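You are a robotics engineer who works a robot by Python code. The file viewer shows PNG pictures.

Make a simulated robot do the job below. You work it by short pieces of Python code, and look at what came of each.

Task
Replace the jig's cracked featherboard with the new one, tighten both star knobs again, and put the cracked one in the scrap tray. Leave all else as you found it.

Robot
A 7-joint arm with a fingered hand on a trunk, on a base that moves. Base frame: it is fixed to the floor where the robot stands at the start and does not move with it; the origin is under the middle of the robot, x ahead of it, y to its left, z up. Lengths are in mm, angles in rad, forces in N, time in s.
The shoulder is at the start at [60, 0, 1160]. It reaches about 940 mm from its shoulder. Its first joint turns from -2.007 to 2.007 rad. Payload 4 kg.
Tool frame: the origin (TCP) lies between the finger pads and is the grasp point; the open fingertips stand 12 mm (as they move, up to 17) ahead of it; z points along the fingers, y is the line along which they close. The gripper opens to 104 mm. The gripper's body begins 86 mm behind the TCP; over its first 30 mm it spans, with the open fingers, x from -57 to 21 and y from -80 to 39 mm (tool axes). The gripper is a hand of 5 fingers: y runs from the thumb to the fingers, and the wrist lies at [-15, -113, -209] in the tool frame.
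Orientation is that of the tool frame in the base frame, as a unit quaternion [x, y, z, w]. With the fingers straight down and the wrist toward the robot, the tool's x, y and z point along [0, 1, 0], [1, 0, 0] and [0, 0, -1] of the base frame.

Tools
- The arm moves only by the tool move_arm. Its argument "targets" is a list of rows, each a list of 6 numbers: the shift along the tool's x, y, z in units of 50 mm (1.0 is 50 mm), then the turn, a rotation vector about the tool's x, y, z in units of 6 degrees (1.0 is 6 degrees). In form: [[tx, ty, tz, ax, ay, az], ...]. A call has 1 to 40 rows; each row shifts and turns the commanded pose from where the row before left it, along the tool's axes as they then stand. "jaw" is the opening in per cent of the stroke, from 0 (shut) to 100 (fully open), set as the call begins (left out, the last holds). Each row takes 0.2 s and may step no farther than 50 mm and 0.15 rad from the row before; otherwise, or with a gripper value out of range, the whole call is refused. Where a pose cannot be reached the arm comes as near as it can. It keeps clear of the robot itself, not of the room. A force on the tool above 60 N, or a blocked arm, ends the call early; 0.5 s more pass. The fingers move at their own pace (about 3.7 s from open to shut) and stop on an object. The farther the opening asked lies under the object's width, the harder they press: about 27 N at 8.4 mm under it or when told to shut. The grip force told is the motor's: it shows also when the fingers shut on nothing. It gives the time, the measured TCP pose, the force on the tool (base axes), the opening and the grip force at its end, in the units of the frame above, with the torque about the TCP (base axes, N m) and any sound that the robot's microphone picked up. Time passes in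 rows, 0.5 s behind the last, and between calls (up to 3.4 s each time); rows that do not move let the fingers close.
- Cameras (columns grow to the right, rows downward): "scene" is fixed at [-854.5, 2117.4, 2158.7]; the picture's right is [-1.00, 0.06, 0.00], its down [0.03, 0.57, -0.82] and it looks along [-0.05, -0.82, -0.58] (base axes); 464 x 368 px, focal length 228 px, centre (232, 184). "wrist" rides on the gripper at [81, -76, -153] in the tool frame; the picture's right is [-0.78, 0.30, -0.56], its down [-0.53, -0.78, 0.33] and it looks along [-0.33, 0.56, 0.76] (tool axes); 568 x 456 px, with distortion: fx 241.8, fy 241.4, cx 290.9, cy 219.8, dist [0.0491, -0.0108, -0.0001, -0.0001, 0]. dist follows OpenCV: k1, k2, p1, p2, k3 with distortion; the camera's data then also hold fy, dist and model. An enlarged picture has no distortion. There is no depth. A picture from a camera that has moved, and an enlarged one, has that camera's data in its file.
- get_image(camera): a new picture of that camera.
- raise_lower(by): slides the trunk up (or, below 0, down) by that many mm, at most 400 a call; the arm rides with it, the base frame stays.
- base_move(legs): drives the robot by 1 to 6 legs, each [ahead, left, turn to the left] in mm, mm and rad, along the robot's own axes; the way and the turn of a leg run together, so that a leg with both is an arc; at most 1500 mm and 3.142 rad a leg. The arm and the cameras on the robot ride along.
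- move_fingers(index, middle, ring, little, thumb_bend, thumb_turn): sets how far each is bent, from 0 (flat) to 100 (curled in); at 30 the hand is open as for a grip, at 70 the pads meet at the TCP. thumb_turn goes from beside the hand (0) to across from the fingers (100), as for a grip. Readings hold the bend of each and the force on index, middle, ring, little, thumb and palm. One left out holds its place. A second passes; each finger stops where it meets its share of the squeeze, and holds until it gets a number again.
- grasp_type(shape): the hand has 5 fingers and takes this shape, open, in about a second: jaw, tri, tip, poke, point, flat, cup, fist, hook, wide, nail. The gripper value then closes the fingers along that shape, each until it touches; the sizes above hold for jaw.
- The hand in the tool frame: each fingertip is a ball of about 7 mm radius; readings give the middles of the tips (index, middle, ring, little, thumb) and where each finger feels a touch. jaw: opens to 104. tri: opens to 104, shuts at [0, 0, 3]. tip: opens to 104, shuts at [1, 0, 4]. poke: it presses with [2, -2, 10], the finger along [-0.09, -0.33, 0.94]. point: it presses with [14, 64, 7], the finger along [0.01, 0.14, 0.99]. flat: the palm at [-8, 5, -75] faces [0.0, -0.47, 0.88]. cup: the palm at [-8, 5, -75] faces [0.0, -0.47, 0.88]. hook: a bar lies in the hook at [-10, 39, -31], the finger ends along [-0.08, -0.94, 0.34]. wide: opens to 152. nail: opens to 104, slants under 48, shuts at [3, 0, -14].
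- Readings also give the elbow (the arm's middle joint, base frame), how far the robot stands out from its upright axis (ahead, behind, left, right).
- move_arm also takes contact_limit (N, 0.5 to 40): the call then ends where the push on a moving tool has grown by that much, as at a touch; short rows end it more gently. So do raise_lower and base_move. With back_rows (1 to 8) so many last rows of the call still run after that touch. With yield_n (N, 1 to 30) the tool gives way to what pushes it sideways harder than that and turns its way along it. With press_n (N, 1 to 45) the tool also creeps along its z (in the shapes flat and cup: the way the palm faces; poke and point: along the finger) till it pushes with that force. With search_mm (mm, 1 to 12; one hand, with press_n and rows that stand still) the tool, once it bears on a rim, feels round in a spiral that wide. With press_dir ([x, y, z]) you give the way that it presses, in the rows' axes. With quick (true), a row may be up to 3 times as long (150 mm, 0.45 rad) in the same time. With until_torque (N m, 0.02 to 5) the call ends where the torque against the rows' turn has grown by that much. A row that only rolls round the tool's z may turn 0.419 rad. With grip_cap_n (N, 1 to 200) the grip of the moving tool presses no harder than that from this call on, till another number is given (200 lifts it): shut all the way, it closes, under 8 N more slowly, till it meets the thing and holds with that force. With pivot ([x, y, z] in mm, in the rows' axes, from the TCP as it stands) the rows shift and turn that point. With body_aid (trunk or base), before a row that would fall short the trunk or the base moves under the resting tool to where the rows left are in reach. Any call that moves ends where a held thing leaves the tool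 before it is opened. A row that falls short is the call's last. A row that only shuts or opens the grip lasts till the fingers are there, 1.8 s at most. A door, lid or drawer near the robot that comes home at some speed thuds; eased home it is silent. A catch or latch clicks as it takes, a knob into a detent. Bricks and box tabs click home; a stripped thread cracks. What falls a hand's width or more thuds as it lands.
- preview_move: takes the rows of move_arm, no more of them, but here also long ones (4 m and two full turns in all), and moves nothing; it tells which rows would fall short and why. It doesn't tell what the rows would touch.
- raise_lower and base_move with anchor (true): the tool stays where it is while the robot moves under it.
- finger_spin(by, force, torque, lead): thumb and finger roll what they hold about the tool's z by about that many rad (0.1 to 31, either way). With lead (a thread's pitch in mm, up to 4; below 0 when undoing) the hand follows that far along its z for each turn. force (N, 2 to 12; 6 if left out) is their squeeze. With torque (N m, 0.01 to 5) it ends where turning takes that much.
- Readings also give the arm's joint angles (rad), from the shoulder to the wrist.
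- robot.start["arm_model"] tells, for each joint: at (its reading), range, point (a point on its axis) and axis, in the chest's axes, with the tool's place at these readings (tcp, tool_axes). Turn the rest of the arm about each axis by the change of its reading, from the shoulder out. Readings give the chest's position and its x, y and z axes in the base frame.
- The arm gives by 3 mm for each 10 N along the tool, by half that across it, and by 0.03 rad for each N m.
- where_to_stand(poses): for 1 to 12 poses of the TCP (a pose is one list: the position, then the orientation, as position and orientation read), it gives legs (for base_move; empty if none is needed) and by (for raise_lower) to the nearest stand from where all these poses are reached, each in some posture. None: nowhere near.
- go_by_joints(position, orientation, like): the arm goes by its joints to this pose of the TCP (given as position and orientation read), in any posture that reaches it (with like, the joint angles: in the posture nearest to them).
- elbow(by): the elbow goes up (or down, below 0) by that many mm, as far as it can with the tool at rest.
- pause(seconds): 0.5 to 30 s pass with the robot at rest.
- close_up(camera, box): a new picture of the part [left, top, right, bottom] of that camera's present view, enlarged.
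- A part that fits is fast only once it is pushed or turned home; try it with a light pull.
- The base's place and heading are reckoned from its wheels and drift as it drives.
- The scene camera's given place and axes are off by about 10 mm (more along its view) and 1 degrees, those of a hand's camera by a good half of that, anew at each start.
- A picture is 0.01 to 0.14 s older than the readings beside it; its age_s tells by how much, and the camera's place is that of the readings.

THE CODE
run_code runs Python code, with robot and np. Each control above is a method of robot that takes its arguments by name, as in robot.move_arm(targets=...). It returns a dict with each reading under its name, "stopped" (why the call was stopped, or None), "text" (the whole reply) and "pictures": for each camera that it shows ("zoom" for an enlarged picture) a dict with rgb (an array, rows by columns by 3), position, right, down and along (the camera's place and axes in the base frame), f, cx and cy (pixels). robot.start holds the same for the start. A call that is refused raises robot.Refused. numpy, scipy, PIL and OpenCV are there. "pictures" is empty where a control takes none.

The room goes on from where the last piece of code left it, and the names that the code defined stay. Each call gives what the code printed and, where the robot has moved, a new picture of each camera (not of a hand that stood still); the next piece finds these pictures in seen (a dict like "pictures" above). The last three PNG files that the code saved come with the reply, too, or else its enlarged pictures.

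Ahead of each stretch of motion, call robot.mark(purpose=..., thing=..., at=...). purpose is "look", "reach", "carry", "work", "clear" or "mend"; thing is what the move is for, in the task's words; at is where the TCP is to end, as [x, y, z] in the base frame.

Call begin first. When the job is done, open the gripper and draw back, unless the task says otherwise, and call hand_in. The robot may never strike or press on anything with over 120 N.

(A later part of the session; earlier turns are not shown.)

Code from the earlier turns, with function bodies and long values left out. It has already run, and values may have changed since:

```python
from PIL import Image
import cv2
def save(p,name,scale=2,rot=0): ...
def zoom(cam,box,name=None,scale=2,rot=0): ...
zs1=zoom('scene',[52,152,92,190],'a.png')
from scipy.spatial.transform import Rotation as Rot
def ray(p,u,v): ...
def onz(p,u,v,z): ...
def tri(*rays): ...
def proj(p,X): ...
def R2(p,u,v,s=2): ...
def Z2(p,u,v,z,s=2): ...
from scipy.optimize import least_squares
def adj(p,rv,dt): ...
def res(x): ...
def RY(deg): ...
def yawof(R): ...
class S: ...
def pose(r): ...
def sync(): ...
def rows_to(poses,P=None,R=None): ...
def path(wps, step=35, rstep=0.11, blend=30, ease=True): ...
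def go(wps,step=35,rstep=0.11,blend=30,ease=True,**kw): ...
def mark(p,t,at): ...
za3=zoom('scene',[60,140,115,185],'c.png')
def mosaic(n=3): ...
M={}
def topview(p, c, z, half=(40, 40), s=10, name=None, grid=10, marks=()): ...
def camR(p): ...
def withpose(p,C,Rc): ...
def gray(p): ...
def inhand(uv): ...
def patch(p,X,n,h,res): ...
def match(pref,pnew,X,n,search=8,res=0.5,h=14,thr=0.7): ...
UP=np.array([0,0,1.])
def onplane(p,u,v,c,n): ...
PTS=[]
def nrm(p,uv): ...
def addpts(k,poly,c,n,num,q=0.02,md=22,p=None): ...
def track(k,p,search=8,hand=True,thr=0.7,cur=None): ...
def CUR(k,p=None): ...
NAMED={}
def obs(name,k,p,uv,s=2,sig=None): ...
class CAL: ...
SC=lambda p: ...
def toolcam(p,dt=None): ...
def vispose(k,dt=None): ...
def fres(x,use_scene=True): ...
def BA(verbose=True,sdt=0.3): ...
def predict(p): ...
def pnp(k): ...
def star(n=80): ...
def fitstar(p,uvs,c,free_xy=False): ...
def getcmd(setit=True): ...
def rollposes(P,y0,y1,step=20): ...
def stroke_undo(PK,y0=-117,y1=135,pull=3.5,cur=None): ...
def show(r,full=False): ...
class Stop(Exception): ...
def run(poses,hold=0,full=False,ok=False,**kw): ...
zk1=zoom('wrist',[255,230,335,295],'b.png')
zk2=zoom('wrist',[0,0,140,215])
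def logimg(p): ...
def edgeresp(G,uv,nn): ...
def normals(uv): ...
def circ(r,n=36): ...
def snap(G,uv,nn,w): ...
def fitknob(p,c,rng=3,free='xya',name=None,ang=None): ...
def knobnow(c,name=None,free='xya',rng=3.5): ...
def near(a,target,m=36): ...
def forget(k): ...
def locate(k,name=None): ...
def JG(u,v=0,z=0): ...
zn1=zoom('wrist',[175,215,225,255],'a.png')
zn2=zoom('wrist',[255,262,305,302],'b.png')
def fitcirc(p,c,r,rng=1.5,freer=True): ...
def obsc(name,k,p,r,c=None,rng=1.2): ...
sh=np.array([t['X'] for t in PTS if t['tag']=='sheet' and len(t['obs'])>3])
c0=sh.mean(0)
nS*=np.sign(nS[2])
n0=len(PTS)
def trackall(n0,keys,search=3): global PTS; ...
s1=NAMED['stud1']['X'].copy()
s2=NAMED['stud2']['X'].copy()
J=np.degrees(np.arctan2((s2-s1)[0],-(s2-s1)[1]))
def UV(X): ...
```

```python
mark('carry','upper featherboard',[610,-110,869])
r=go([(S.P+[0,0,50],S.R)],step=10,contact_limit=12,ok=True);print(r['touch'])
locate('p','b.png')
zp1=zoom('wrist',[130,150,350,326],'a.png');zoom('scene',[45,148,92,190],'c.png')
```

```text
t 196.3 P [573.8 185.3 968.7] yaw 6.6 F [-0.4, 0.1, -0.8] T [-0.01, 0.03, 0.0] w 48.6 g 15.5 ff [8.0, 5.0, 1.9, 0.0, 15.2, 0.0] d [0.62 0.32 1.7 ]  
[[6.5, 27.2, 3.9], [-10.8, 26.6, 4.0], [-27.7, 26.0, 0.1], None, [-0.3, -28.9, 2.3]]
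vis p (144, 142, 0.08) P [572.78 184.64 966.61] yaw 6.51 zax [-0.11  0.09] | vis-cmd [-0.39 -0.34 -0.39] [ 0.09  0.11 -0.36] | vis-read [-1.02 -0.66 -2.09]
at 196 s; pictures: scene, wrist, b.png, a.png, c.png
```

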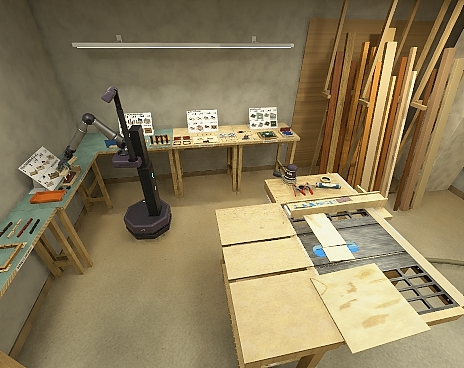

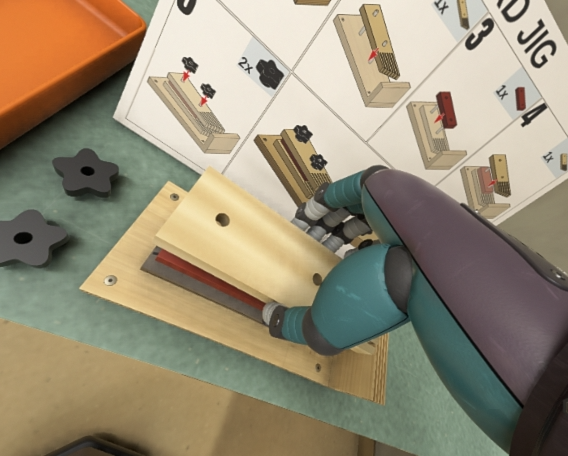

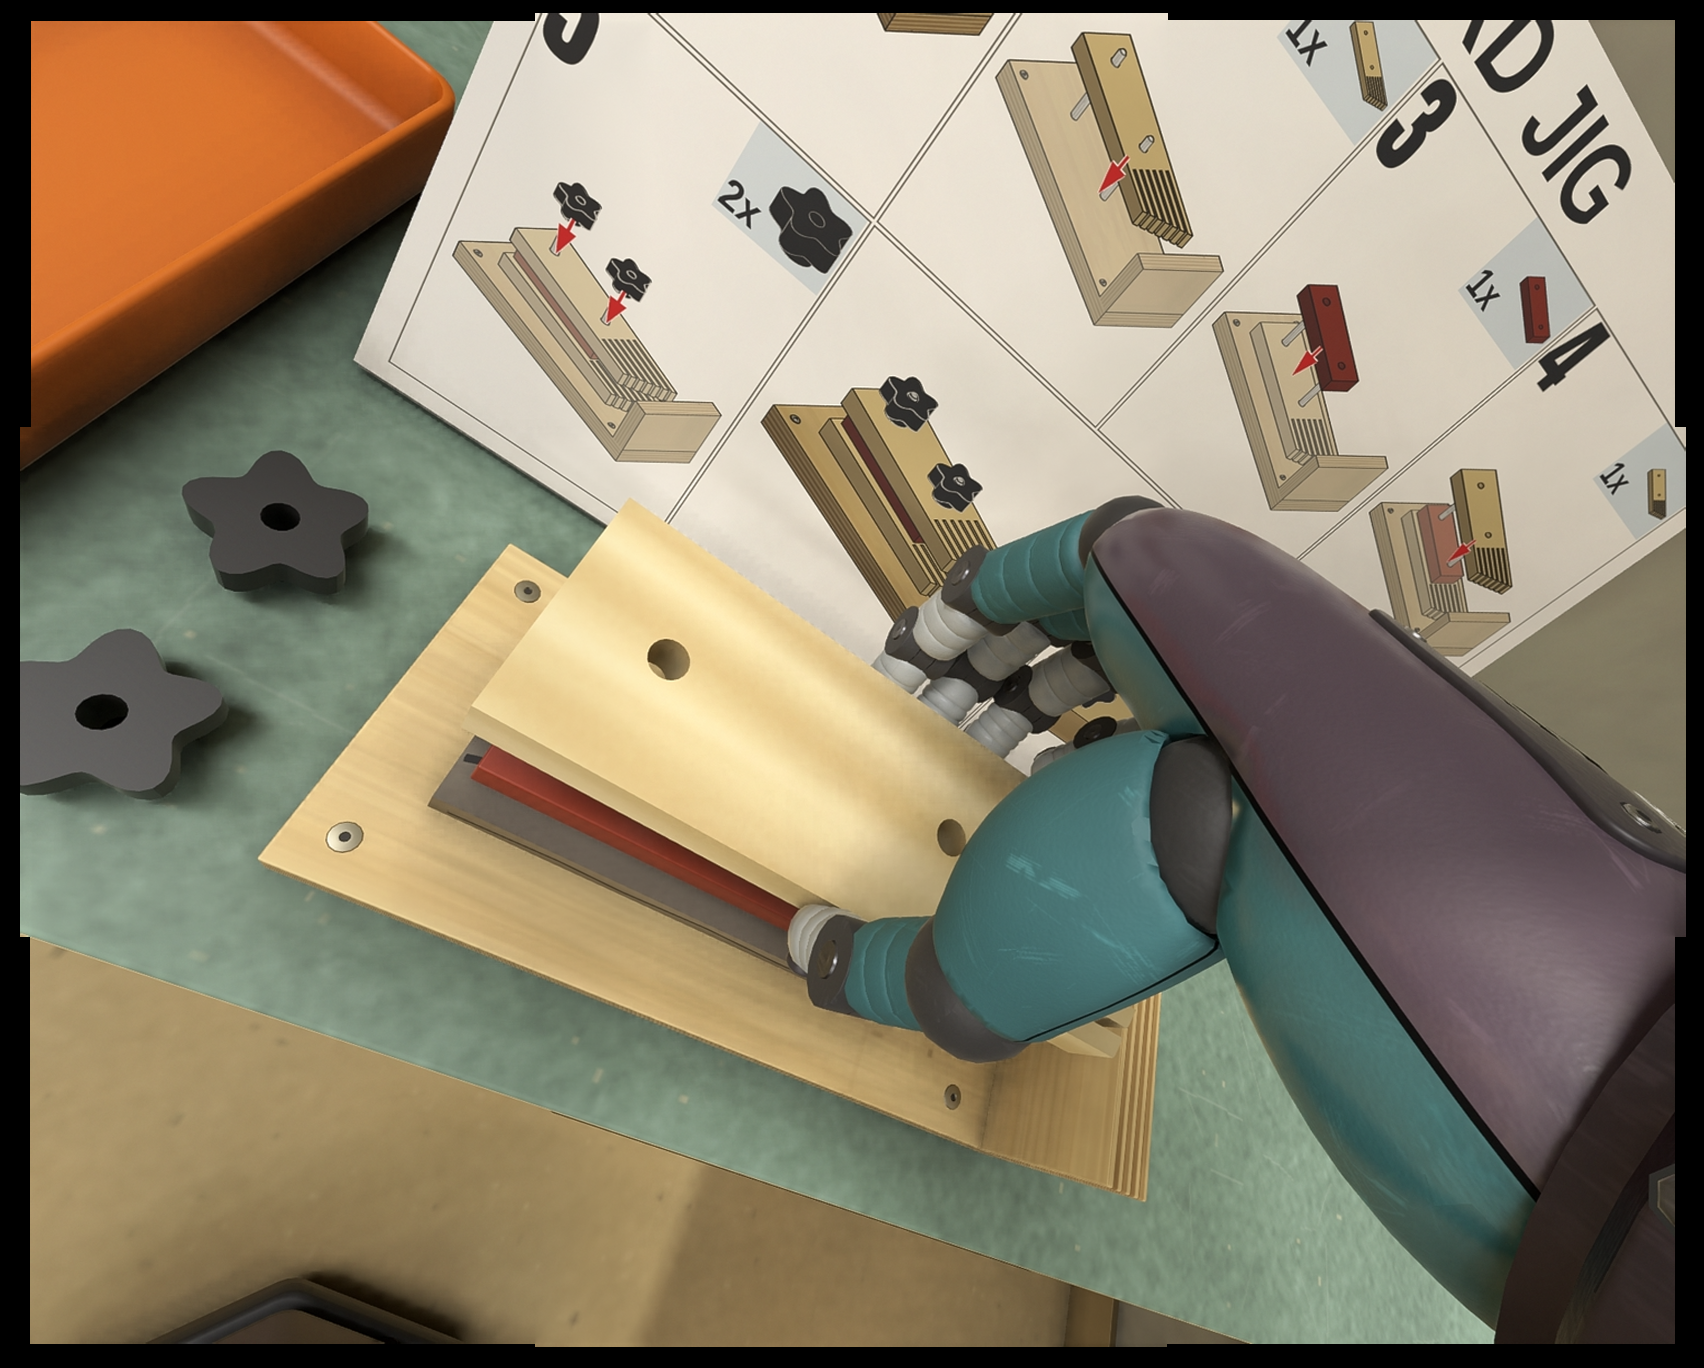

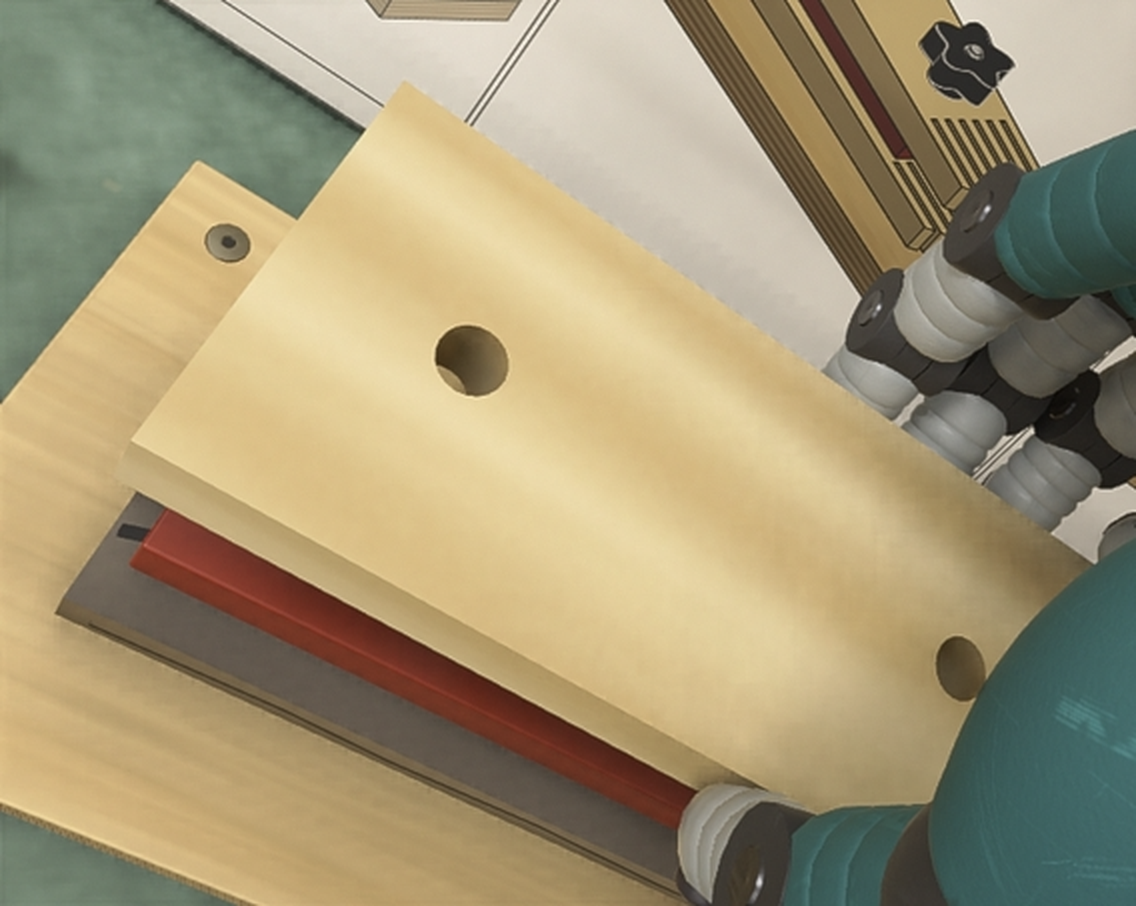

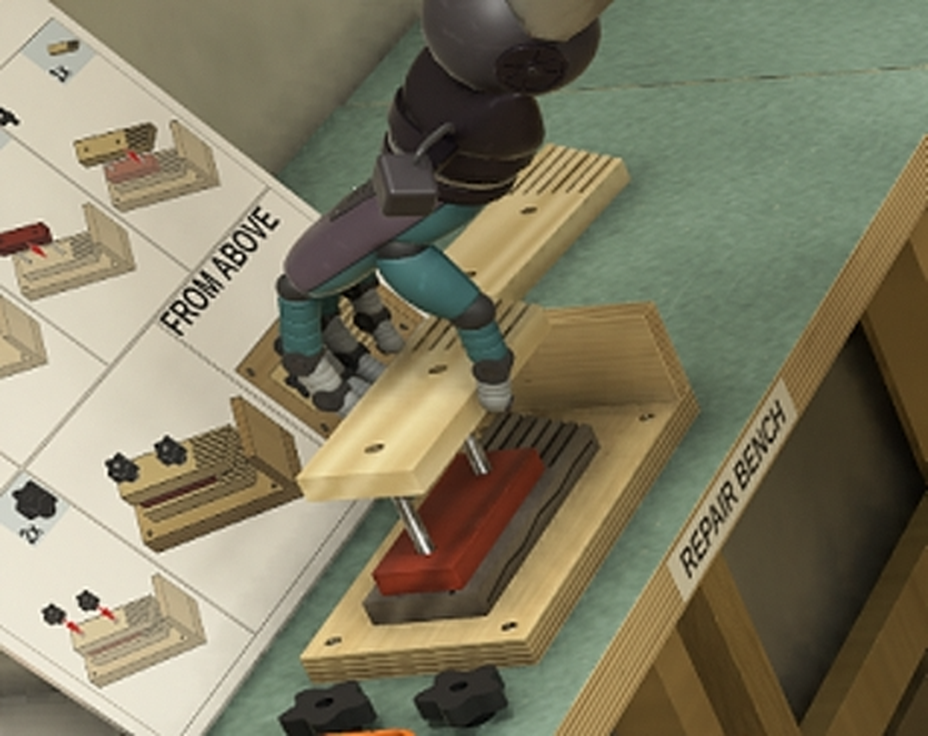

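```python
def seg(a,b,n):
    a=np.array(a,float);b=np.array(b,float);t=np.linspace(0.03,0.97,n)[:,None];return a+(b-a)*t,np.tile((b-a)/np.linalg.norm(b-a),(n,1))
def ring(c,r,n=40):
    Q=circ(r,n);return Q+c,np.stack([-Q[:,1],Q[:,0],Q[:,2]],1)/r
def mkmodel(w,back,un,uf,hr=4.72,t=15):
    parts=[seg([-w,back,0],[w,back,0],40),seg([-w,back,0],[-w,-un,0],40),seg([w,back,0],[w,-uf,0],50),seg([-w,back,-t],[-w,-un,-t],40),ring([0,0,0],hr),ring([0,-80,0],hr)]
    return np.vstack([p[0] for p in parts]),np.vstack([p[1] for p in parts])
BOARD=mkmodel(28,25,50,90)
def BR(x): return Rot.from_rotvec(np.radians([x[4],x[5],0]))*Rot.from_euler('z',x[3],degrees=True)
def fitboard(p,x0,model=None,rng=4,arng=3,free='xyzauv',name=None):
    Q,T=BOARD if model is None else model;G=logimg(p);x=np.array(x0,float)
    def uvn(x):
        R=BR(x);X=R.apply(Q)+x[:3];uv=proj(p,X);t=proj(p,X+R.apply(T)*0.1)-uv;t/=np.linalg.norm(t,axis=1,keepdims=True);return X,uv,np.stack([t[:,1],-t[:,0]],1)
    best=(-1,);g=np.arange(-rng,rng+.01,0.35);D=np.array([(a,b) for a in g for b in g])
    for da in np.arange(-arng,arng+.01,0.4):
        y=x.copy();y[3]+=da;X,uv0,nn=uvn(y);ex=proj(p,X+[1,0,0])-uv0;ey=proj(p,X+[0,1,0])-uv0
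        uv=uv0+D[:,0,None,None]*ex+D[:,1,None,None]*ey
        sc=np.sqrt(np.minimum(edgeresp(G,uv,np.broadcast_to(nn,uv.shape)),0.1)).mean(1);j=sc.argmax()
        if sc[j]>best[0]: best=(sc[j],da,*D[j])
    x[3]+=best[1];x[:2]+=best[2:];idx=['xyzauv'.index(k) for k in free]
    for w in(5,4,3,2,1.5):
        _,uv,nn=uvn(x);q,ok=snap(G,uv,nn,w)
        def f(y):
            z=x.copy();z[idx]=y;return ((proj(p,BR(z).apply(Q)+z[:3])-q)*nn).sum(1)[ok]
        s=least_squares(f,x[idx],loss='cauchy',f_scale=0.4 if w<4 else 1.0);x[idx]=s.x
    if name:
        im=cv2.resize(p['rgb'],None,fx=2,fy=2,interpolation=cv2.INTER_CUBIC)
        for u,o in zip(uvn(x)[1],ok): cv2.circle(im,tuple(np.round(u*2+0.5).astype(int)),2,(0,0,255) if o else (0,255,0),-1)
        Image.fromarray(im).save(name)
    print('board',x,'score %.2f n %d med %.2f'%(best[0],ok.sum(),np.median(np.abs(s.fun))),'holes(bottom) uv',UV(BR(x).apply([0,0,-15])+x[:3]),UV(BR(x).apply([0,-80,-15])+x[:3]))
    return x
xb=fitboard(CUR('p',zp1),[*JG(0,0,971),J,0,0],name='a.png')
zb=CAL.zb
for n,a in [('new h1',(402,226)),('new h2',(469,155)),('new c',(437,251)),('new tip',(572,98)),('new tip2',(493,82))]: print(n,Z2(SC(zs1),*a,zb+15),UV(Z2(SC(zs1),*a,zb+15)))
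print('new c wrist',Z2(CUR('k',zk2),500,49,zb+15),Z2(CUR('k',zk2),498,109,zb))
print('bench edge',UV(onz(CUR('k'),751,14,zb)),UV(onz(CUR('n'),22,918,zb)),'sheet end',UV(onz(CUR('k'),383,202,zb+2)),'seam',UV(Z2(SC(za3),626,191,zb)))
```

```text
board [565.9  244.19 972.22   5.41  -0.05   0.33] score 0.29 n 227 med 0.22 holes(bottom) uv [ -0.59   0.39 957.22] [ 79.39  -1.66 957.24]
new h1 [ 730.46 -110.01  873.43] [370.75 121.48 873.43]
new h2 [ 733.03 -189.62  873.43] [450.1  114.51 873.43]
new c [698.19 -81.9  873.43] [338.98  92.81 873.43]
new tip [ 707.31 -255.78  873.43] [512.71  81.06 873.43]
new tip2 [ 761.39 -276.72  873.43] [539.96 132.25 873.43]
new c wrist [701.7  -86.49 873.43] [701.99 -86.88 858.43]
bench edge [509.9  -84.65 858.43] [-79.72 -84.57 858.43] sheet end [302.02  88.69 860.43] seam [648.54 -86.05 858.43]
at 196 s; pictures: a.png
```

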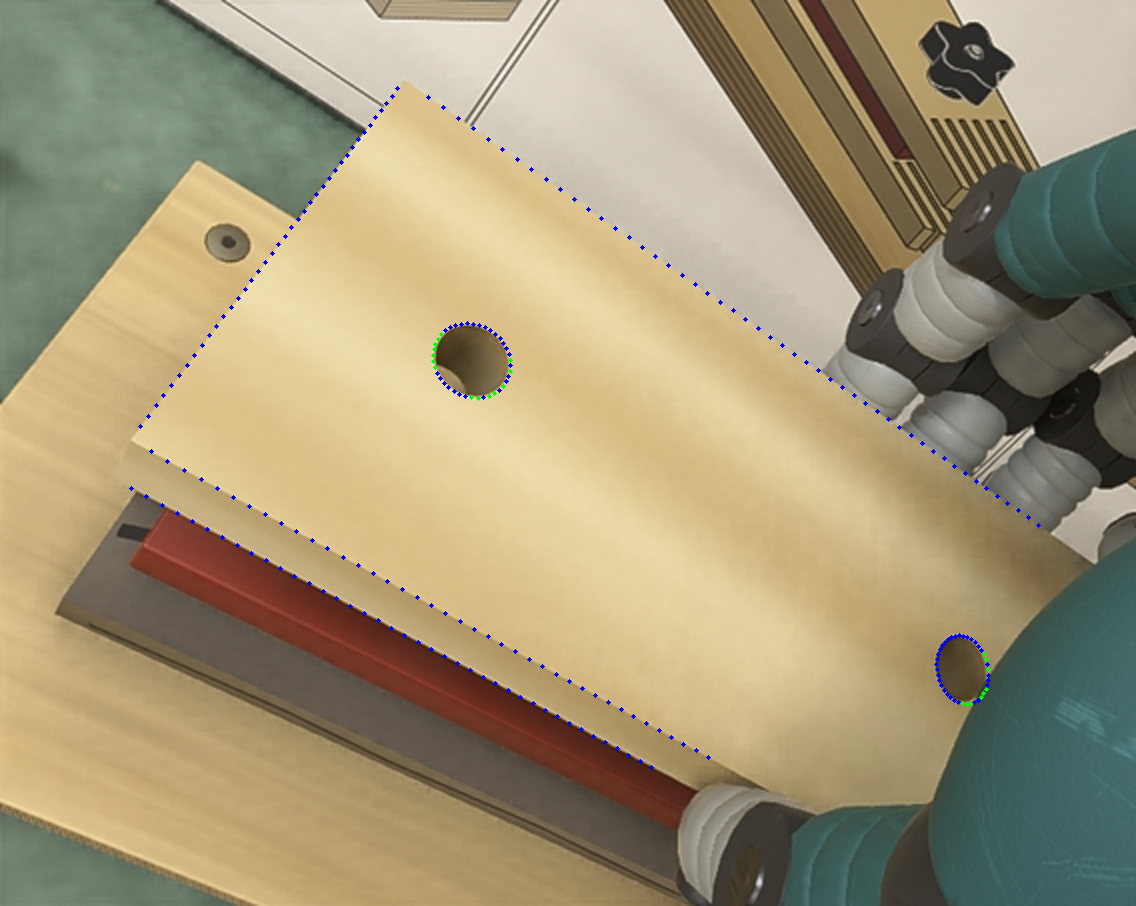

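```python
BOARD=mkmodel(28,25,50,90,4.48)
xb=fitboard(CUR('p',zp1),[*JG(0,0,971),J,0,0])
PU=JG(335,-15,869)
mark('carry','upper featherboard',PU)
r=go([(JG(335,-15,968),RY(J)),(JG(335,-15,876),RY(J))],step=32,blend=30)
r=go([(JG(335,-15,868.8),RY(J))],step=3,hold=2);print(r['touch'])
locate('q','b.png')
```

```text
board [565.91 244.2  972.18   5.52   0.22   0.3 ] score 0.29 n 249 med 0.24 holes(bottom) uv [ -0.67   0.42 957.18] [ 79.31  -1.47 956.83]
t 200.5 P [590.1 -92.1 875.8] yaw 6.6 F [-0.6, -0.5, -0.9] T [0.02, 0.0, -0.04] w 48.5 g 14.9 ff [7.8, 5.7, 2.1, 0.0, 15.5, 0.1] d [-0.58 -1.26 -0.2 ]  
t 201.9 P [592.4 -92.2 872.3] yaw 6.6 F [0.75, -0.46, 3.01] T [0.0, -0.08, -0.03] w 48.9 g 15.4 ff [8.4, 8.2, 2.0, 0.0, 17.1, 0.0] d [ 1.72 -1.36  3.5 ]  
[[5.4, 26.5, 5.1], [-10.2, 27.3, 6.1], [-27.0, 25.4, 0.2], None, [-0.7, -30.0, 4.1]]
vis q (8, 7, 0.39) P [591.29 -92.04 871.01] yaw 6.53 zax [0.13 0.08] | vis-cmd [ 0.61 -1.2   2.21] [ 0.08 -0.13 -0.34] | vis-read [-1.11  0.16 -1.29]
at 202 s; pictures: scene, wrist, b.png
```

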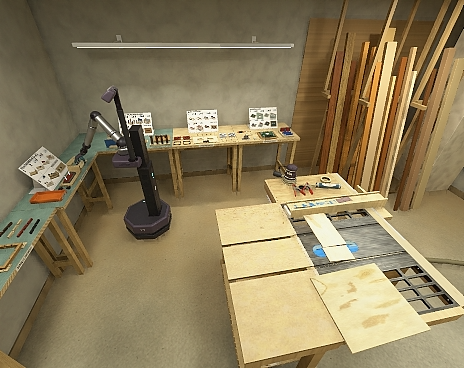

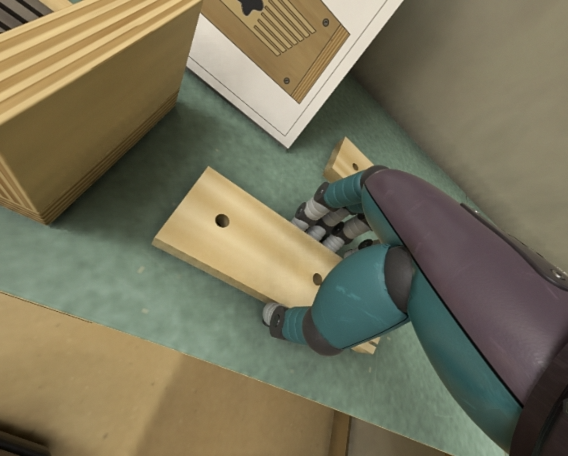

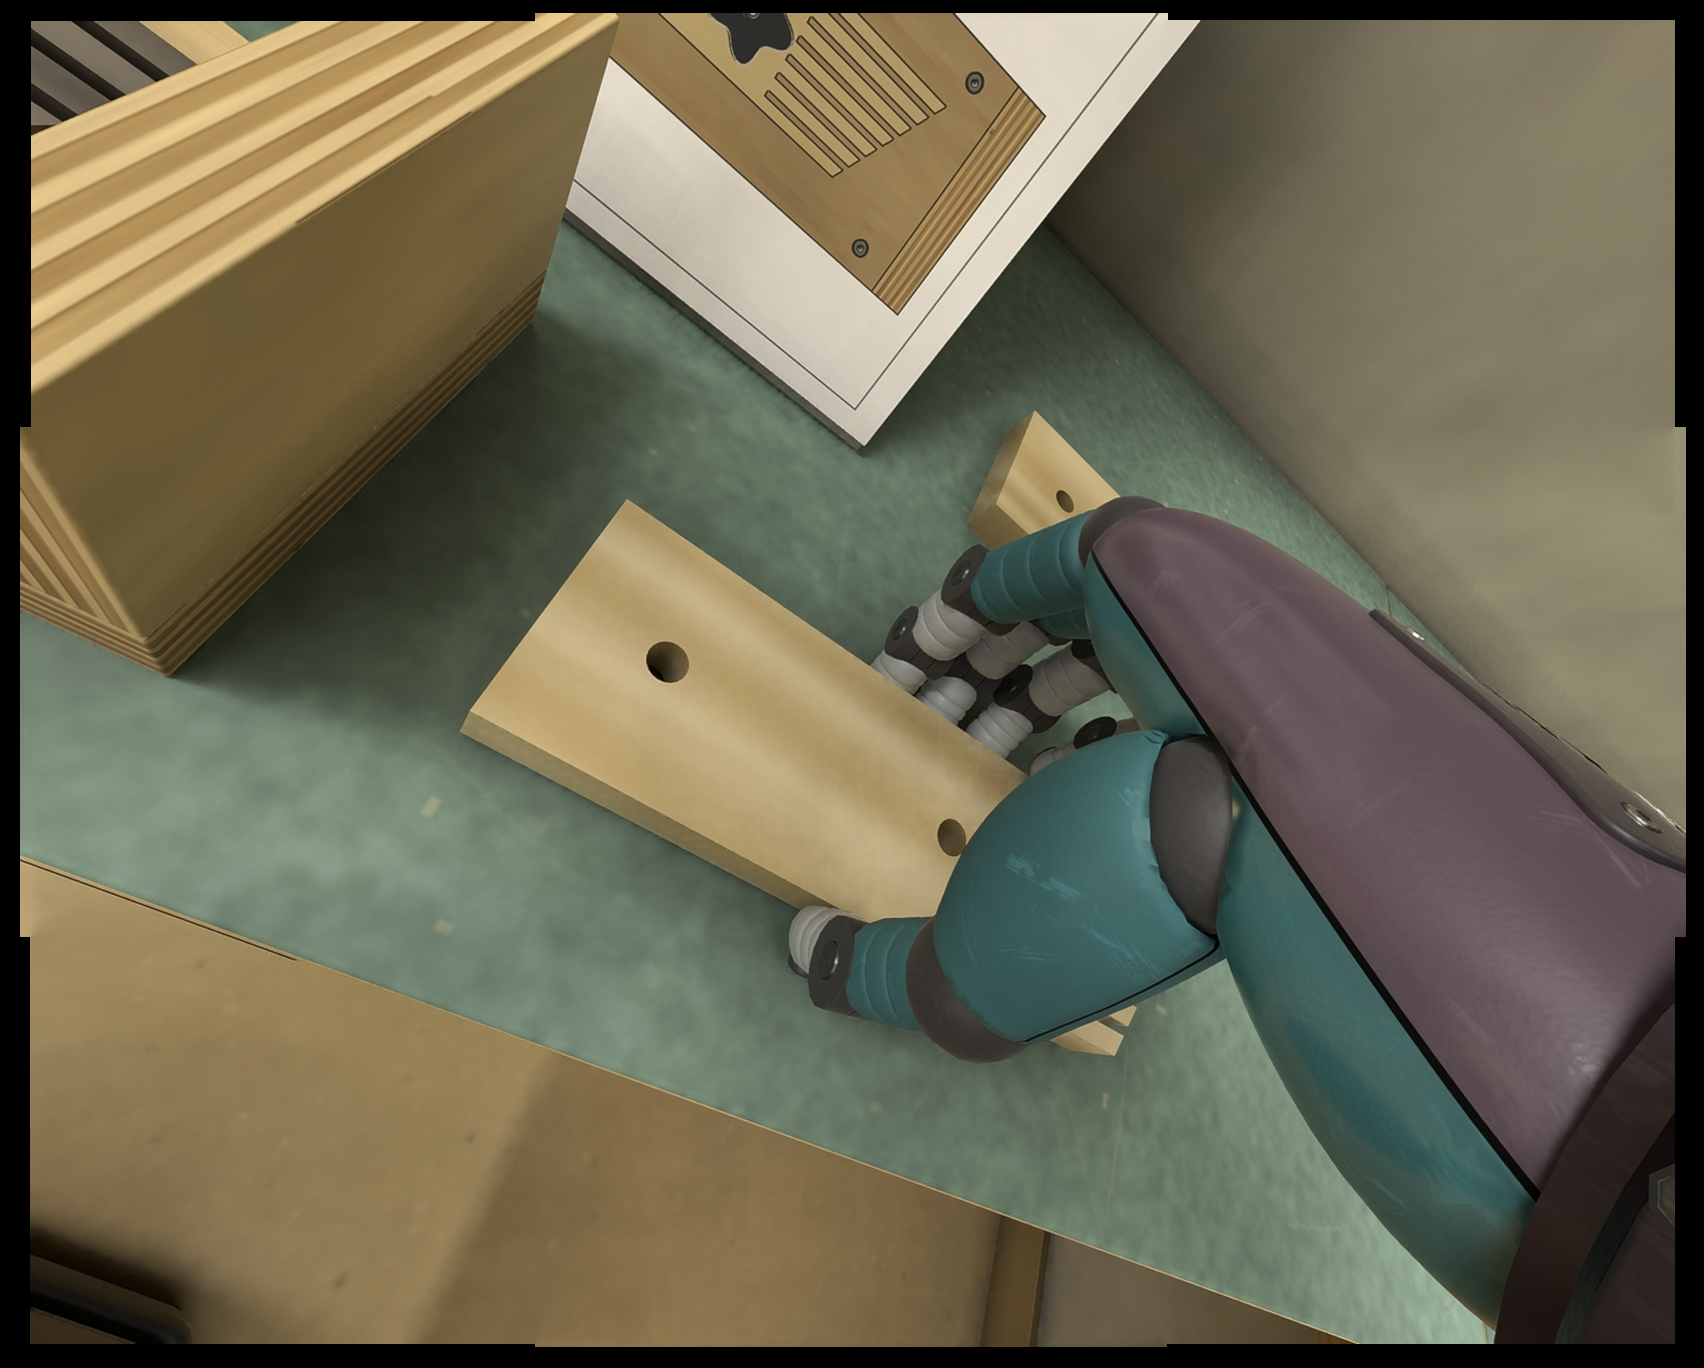

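```python
mark('clear','upper featherboard',JG(335,-15,960))
r=run([(S.P+[0,0,2],S.R)],hold=3,jaw=68)
locate('q');zq=zoom('wrist',[130,150,350,326]);XU=fitboard(CUR('q',zq),[*JG(275,-15,873.6),J,0,0],free='xya')
zq2=zoom('wrist',[310,125,390,190],'c.png')
mark('reach','red spacer',JG(38,0,905))
r=go([(JG(335,-15,968),RY(J)),(JG(38,0,975),RY(J)),(JG(38,0,945),RY(J))],step=35,blend=30)
locate('r','b.png');zr=zoom('wrist',[150,180,350,340])
SPACER=mkmodel(20,20,70,70,4.48)
xsP=fitboard(CUR('r',zr),[*JG(0,0,906.5),J,0,0],SPACER,free='xya',name='a.png')
```

```text
t 203.4 P [589.5 -90.6 872.4] yaw 6.6 F [-0.35, -0.52, 1.75] T [-0.01, -0.14, 0.01] w 74.3 g 0.1 ff [0.2, 2.5, 0.0, 0.0, 0.0, 0.1] d [-1.18  0.24  1.6 ]  
vis q (8, 7, 0.28) P [591.01 -91.48 870.94] yaw 6.57 zax [-0.13  0.11] | vis-cmd [ 0.33 -0.64  0.14] [ 0.11  0.13 -0.3 ] | vis-read [ 1.51 -0.88 -1.46]
board [582.25 -32.24 873.6    5.81   0.     0.  ] score 0.31 n 250 med 0.25 holes(bottom) uv [275.81 -16.36 858.6 ] [355.79 -17.84 858.6 ]
t 207.9 P [568.7 205.4 944.4] yaw 6.6 F [0.4, -0.1, -0.8] T [-0.01, 0.0, 0.02] w 72.2 g 0.1 ff [0.0, 0.0, 0.0, 0.0, 0.0, 0.0] d [-1.34 -0.42 -0.6 ]  
vis r (84, 83, 0.1) P [569.44 205.34 943.57] yaw 6.50 zax [-0.14  0.04] | vis-cmd [-0.61 -0.48 -1.43] [ 0.04  0.14 -0.38] | vis-read [ 0.74 -0.06 -0.83]
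board [565.69 243.92 906.5    6.82   0.     0.  ] score 0.29 n 205 med 0.49 holes(bottom) uv [ -0.34   0.24 891.5 ] [ 79.66   0.16 891.5 ]
at 208 s; pictures: scene, wrist, c.png, b.png, a.png
```

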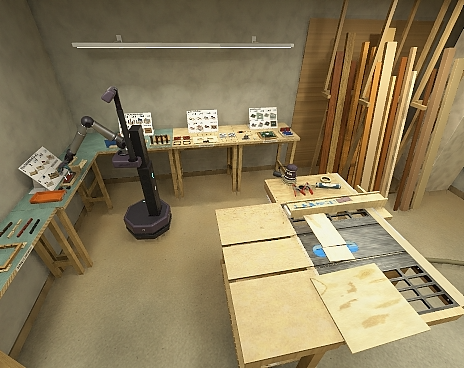

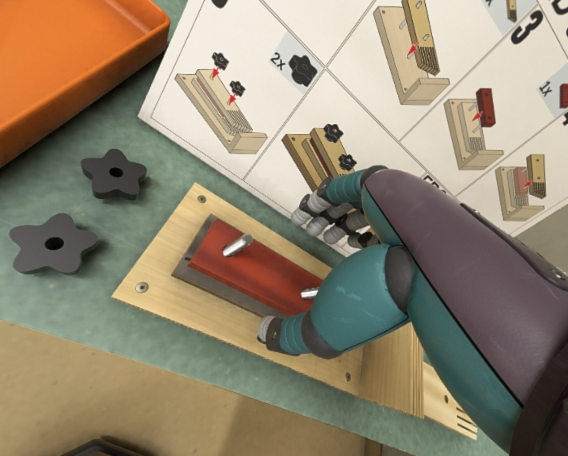

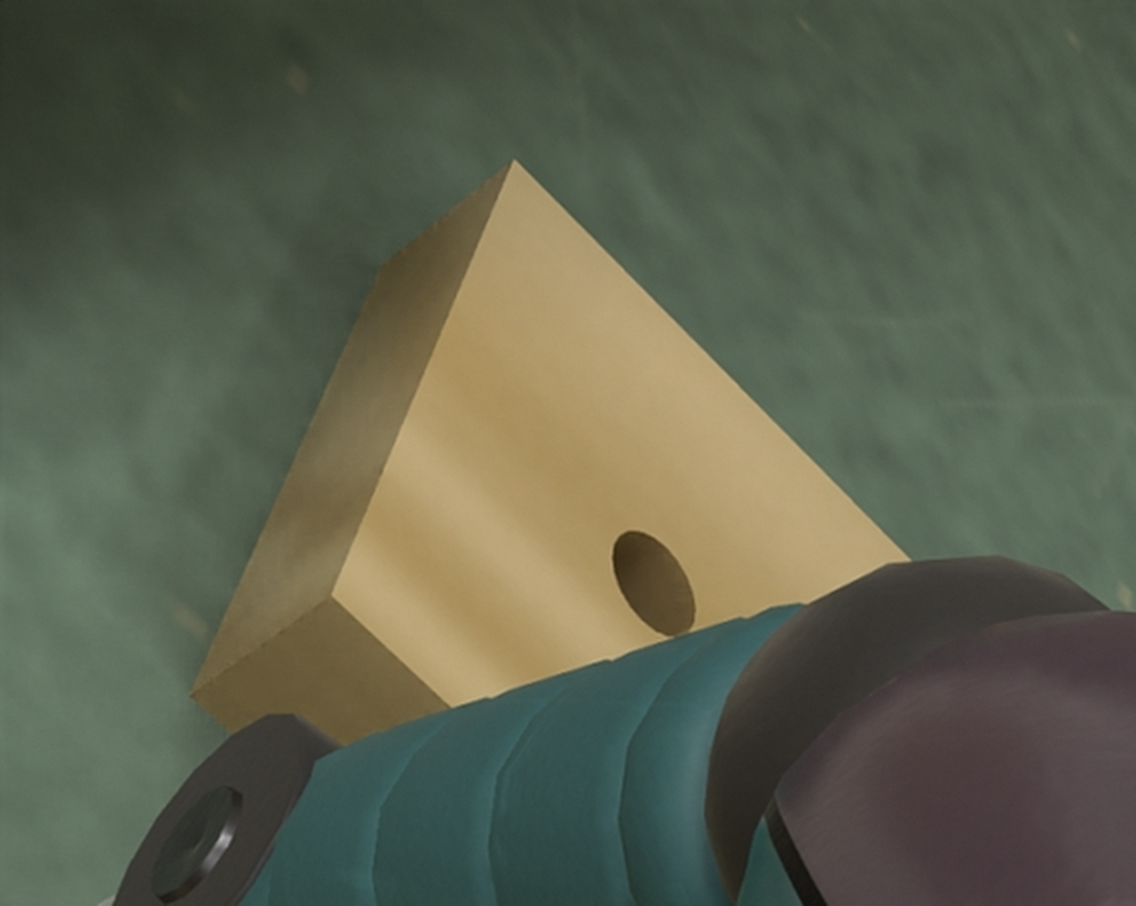

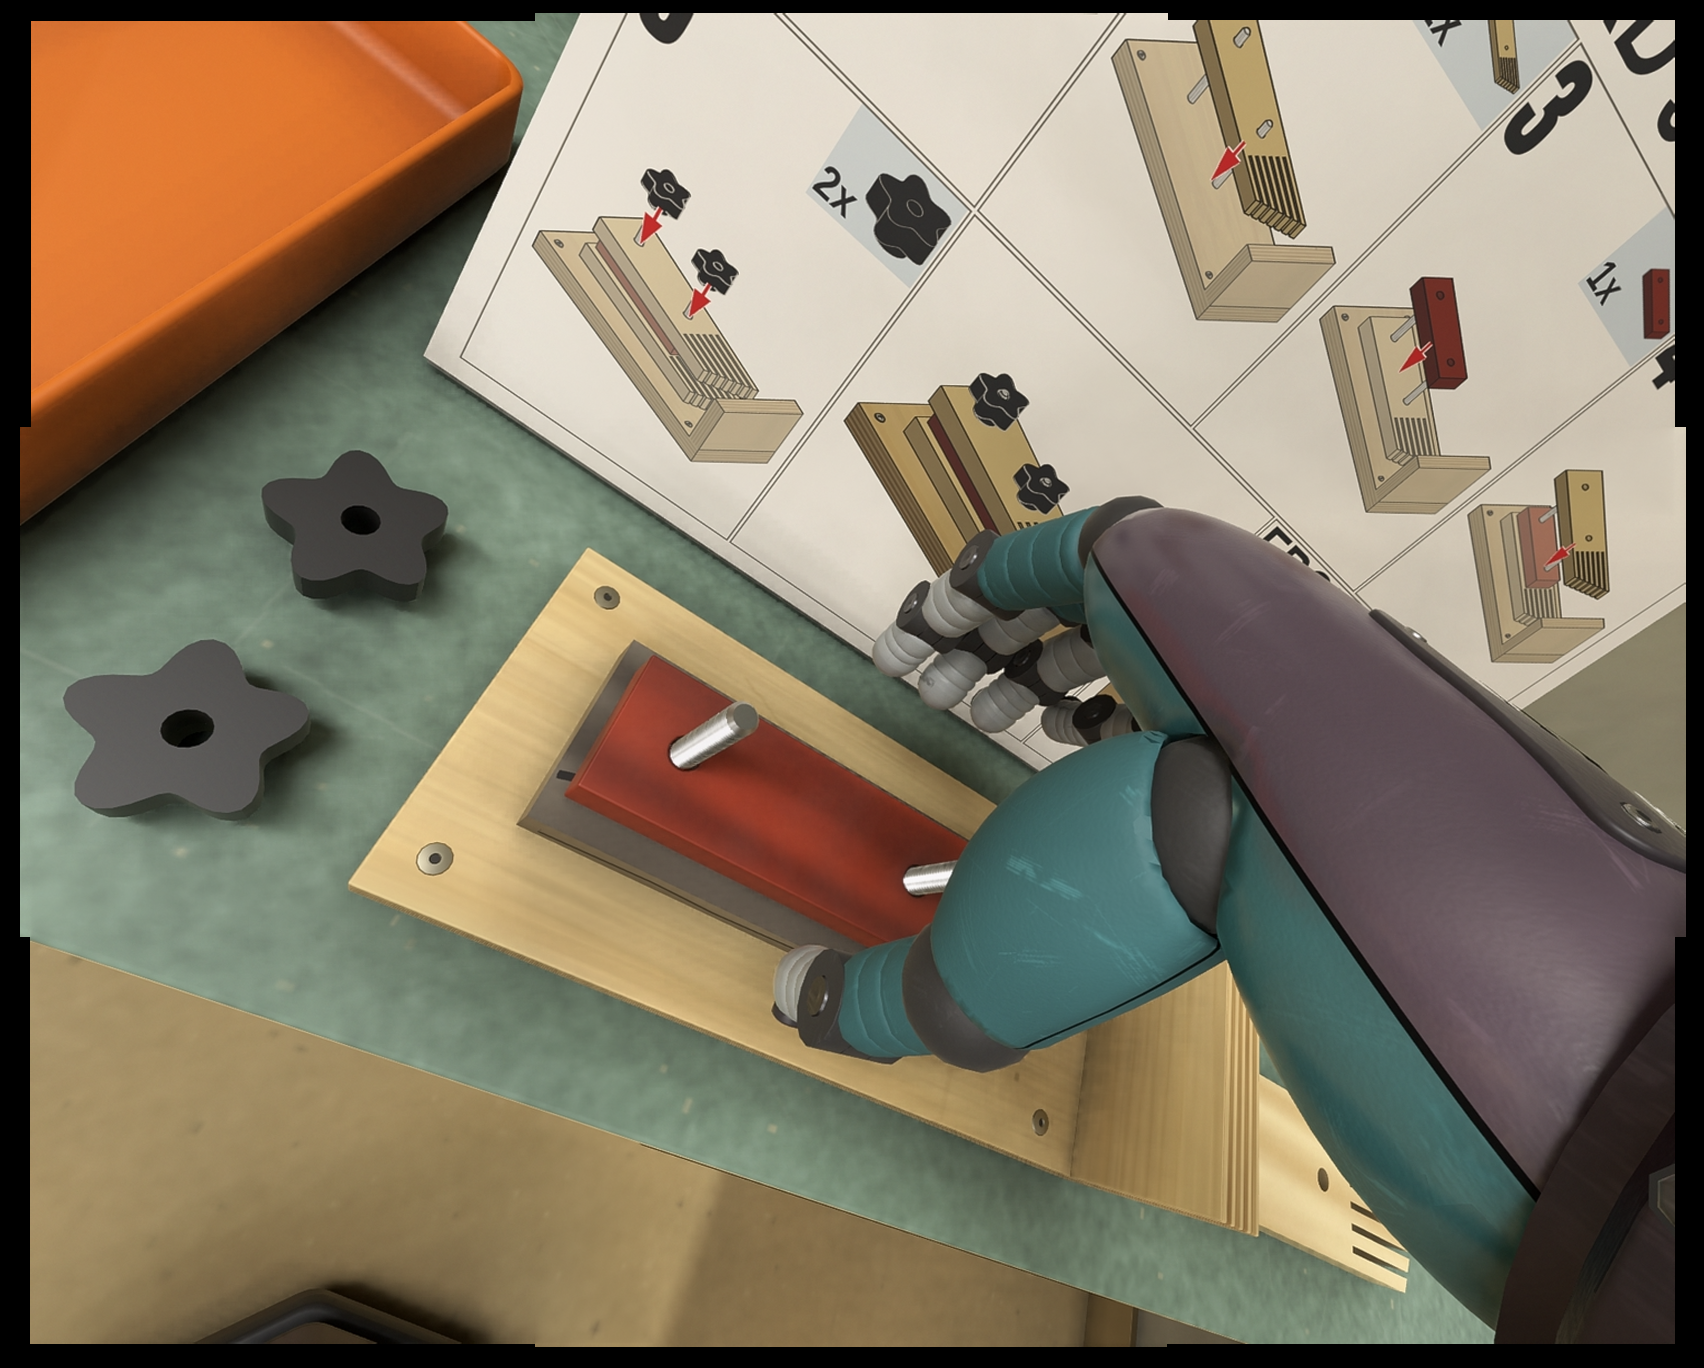

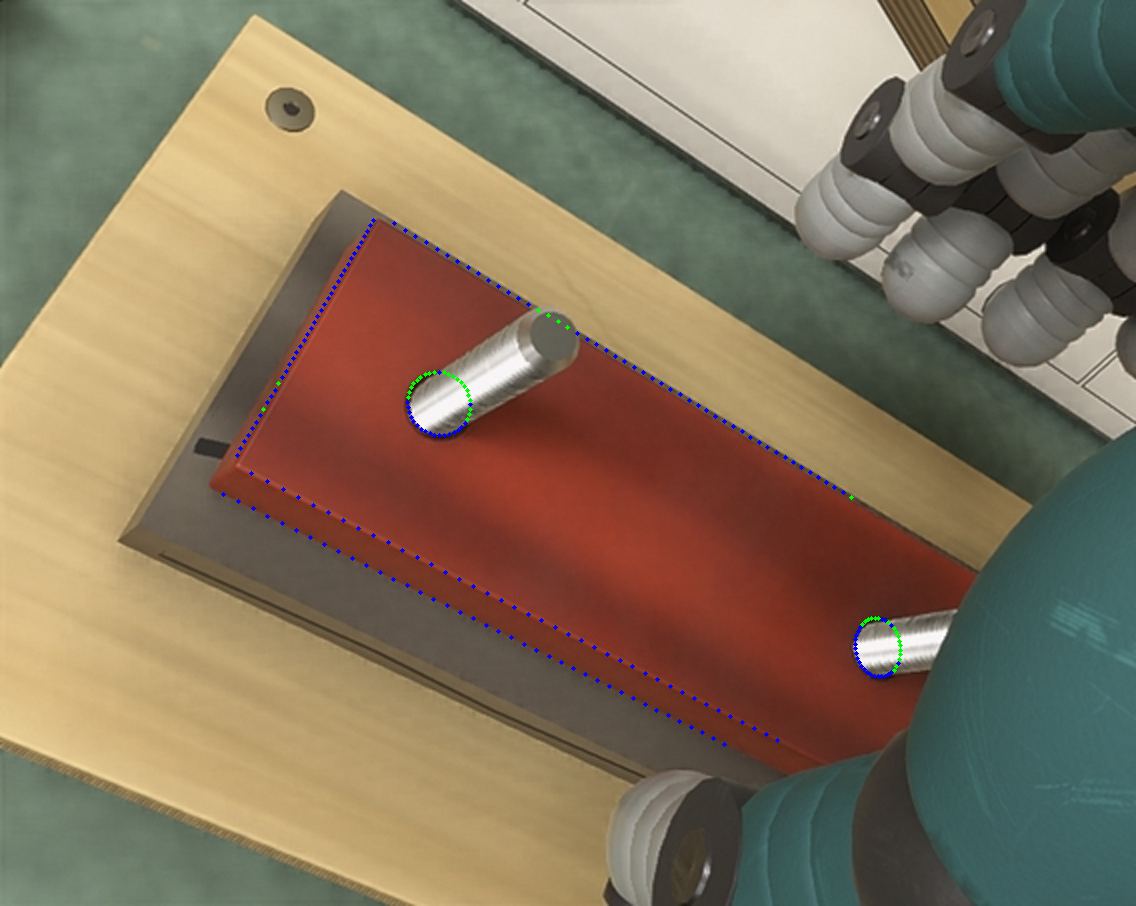

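```python
mark('reach','red spacer',JG(45,0,905.5))
r=go([(JG(45,0,906.3)+[0.3,0.5,0],RY(J+0.3))],step=15,jaw=56)
locate('s')
r=run([],hold=3,jaw=0,grip_cap_n=14);print(r['touch'],r['fingertips'])
zoom('wrist',[150,170,350,330],'a.png')
```

```text
t 209.4 P [571.5 198.1 907.2] yaw 7.0 F [-0.1, -0.2, 0.1] T [-0.01, 0.03, -0.01] w 57.2 g 0.1 ff [0.0, 0.0, 0.0, 0.1, 0.1, 0.0] d [ 0.32 -1.27  0.9 ]  
vis s (69, 65, 0.14) P [571.36 197.77 906.08] yaw 7.09 zax [-0.2   0.01] | vis-cmd [ 0.18 -1.6  -0.22] [ 0.01  0.2  -0.08] | vis-read [-0.14 -0.33 -1.12]
t 211.1 P [571.6 198.1 906.9] yaw 7.3 F [0.51, 0.11, -0.08] T [0.0, 0.03, 0.06] w 35.7 g 13.9 ff [7.3, 3.2, 2.4, 0.1, 12.8, 0.0] d [ 0.42 -1.27  0.6 ]  
[[6.3, 19.1, 4.4], [-10.9, 18.8, 4.4], [-28.5, 17.7, 0.2], None, [-0.2, -21.4, 2.9]] [[5.5, 23.9, 3.7], [-11.2, 24.3, 3.8], [-29.0, 23.4, -0.1], [-41.3, 40.5, -12.1], [-0.1, -26.4, 2.7]]
at 211 s; pictures: scene, wrist, a.png
```

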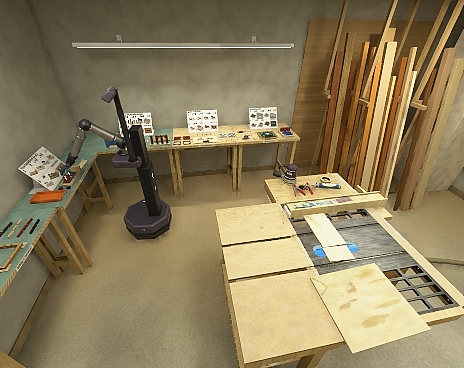

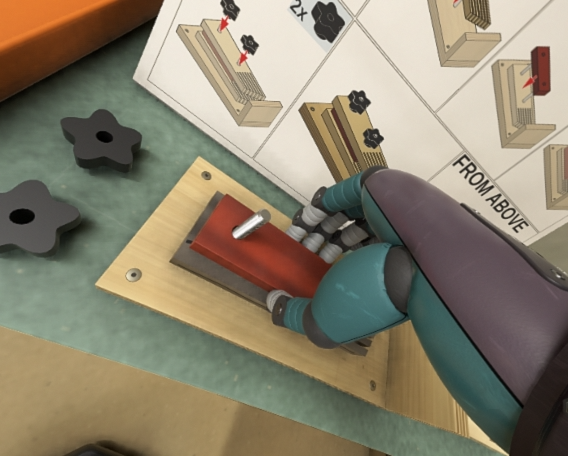

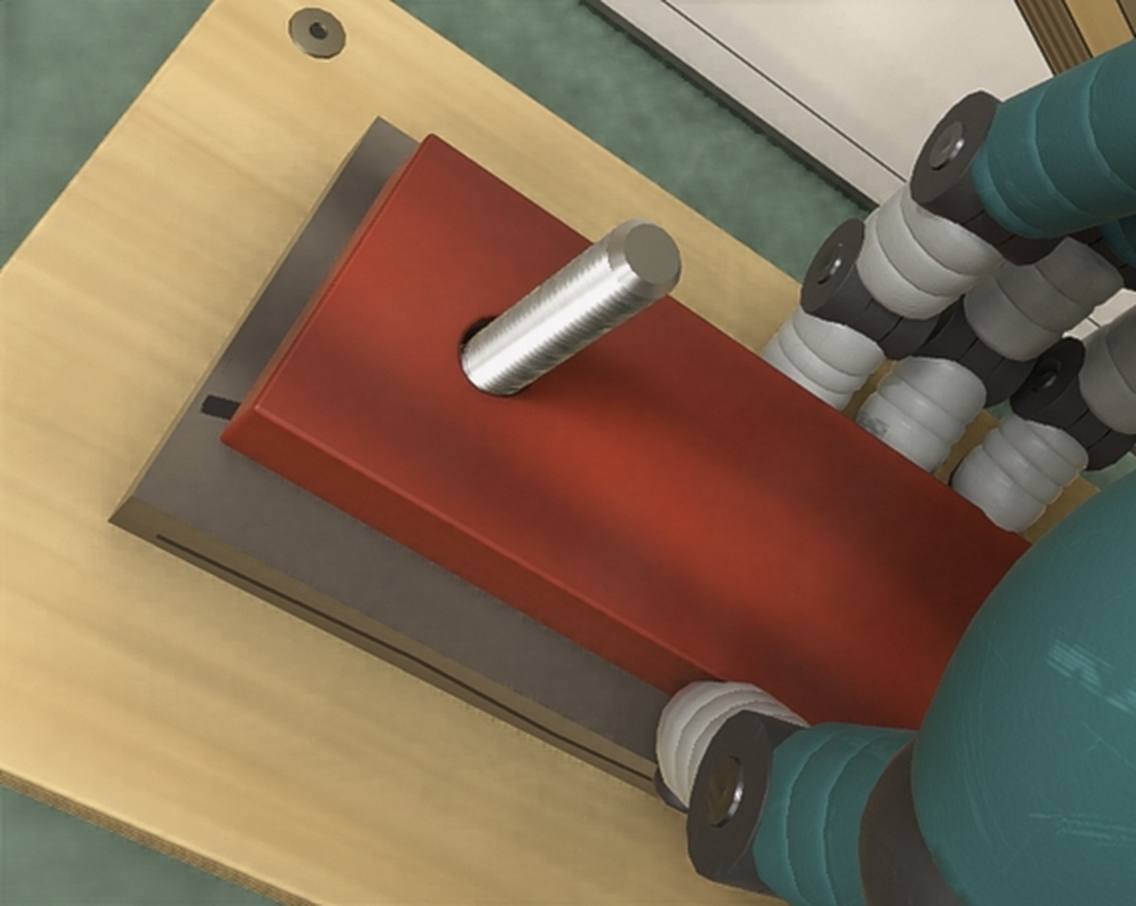

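```python
PS=JG(321,-16,888)
mark('carry','red spacer',PS)
r=go([(S.P+[0,0,64],S.R)],step=10,contact_limit=12);print(r['touch'])
locate('s');z=zoom('wrist',[150,170,350,330]);x=fitboard(CUR('s',z),[*JG(0,0,970.5),J,0,0],SPACER,name='a.png')
assert abs(x[4])<3 and abs(x[5])<3 and abs(x[2]-970.5)<3
r=go([(JG(321,-16,970),RY(J)),(JG(321,-16,895),RY(J))],step=32,blend=30)
r=go([(JG(321,-16,887.7),RY(J))],step=3,hold=2);print(r['touch'])
zoom('wrist',[130,150,350,326],'b.png')
```

```text
t 214.3 P [569.9 198.6 971.1] yaw 7.0 F [-0.1, -0.2, -0.1] T [-0.03, -0.02, -0.01] w 34.6 g 13.9 ff [6.9, 3.4, 2.4, 0.0, 12.7, 0.0] d [-1.28 -0.77  0.8 ]  
[[5.6, 19.2, 3.4], [-11.9, 19.2, 3.7], [-26.4, 17.8, 0.7], None, [-0.7, -20.8, 2.7]]
vis s (110, 108, 0.09) P [570.74 198.23 969.41] yaw 7.05 zax [-0.22 -0.01] | vis-cmd [-0.44 -1.14 -0.89] [-0.01  0.22 -0.12] | vis-read [ 0.84 -0.37 -1.69]
board [566.54 244.5  968.96   5.07   0.22  -0.69] score 0.26 n 172 med 0.23 holes(bottom) uv [ -0.86   1.34 953.97] [ 79.1   -1.17 953.75]
t 218.5 P [588.3 -77.9 896.4] yaw 6.5 F [0.7, 1.0, -0.6] T [0.02, -0.01, -0.01] w 34.5 g 14.3 ff [6.7, 3.2, 2.8, 0.0, 12.7, 0.0] d [ 0.29 -0.84  1.4 ]  
t 219.9 P [587.9 -77.6 887.3] yaw 6.5 F [0.03, 0.03, -0.25] T [0.01, 0.02, -0.03] w 34.5 g 13.8 ff [6.9, 3.3, 2.9, 0.0, 13.0, 0.0] d [-0.11 -0.54 -0.4 ]  
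[[4.7, 19.2, 4.3], [-10.8, 19.1, 4.0], [-27.6, 18.4, -0.6], None, [0.4, -21.3, 2.9]]
at 220 s; pictures: scene, wrist, a.png, b.png
```

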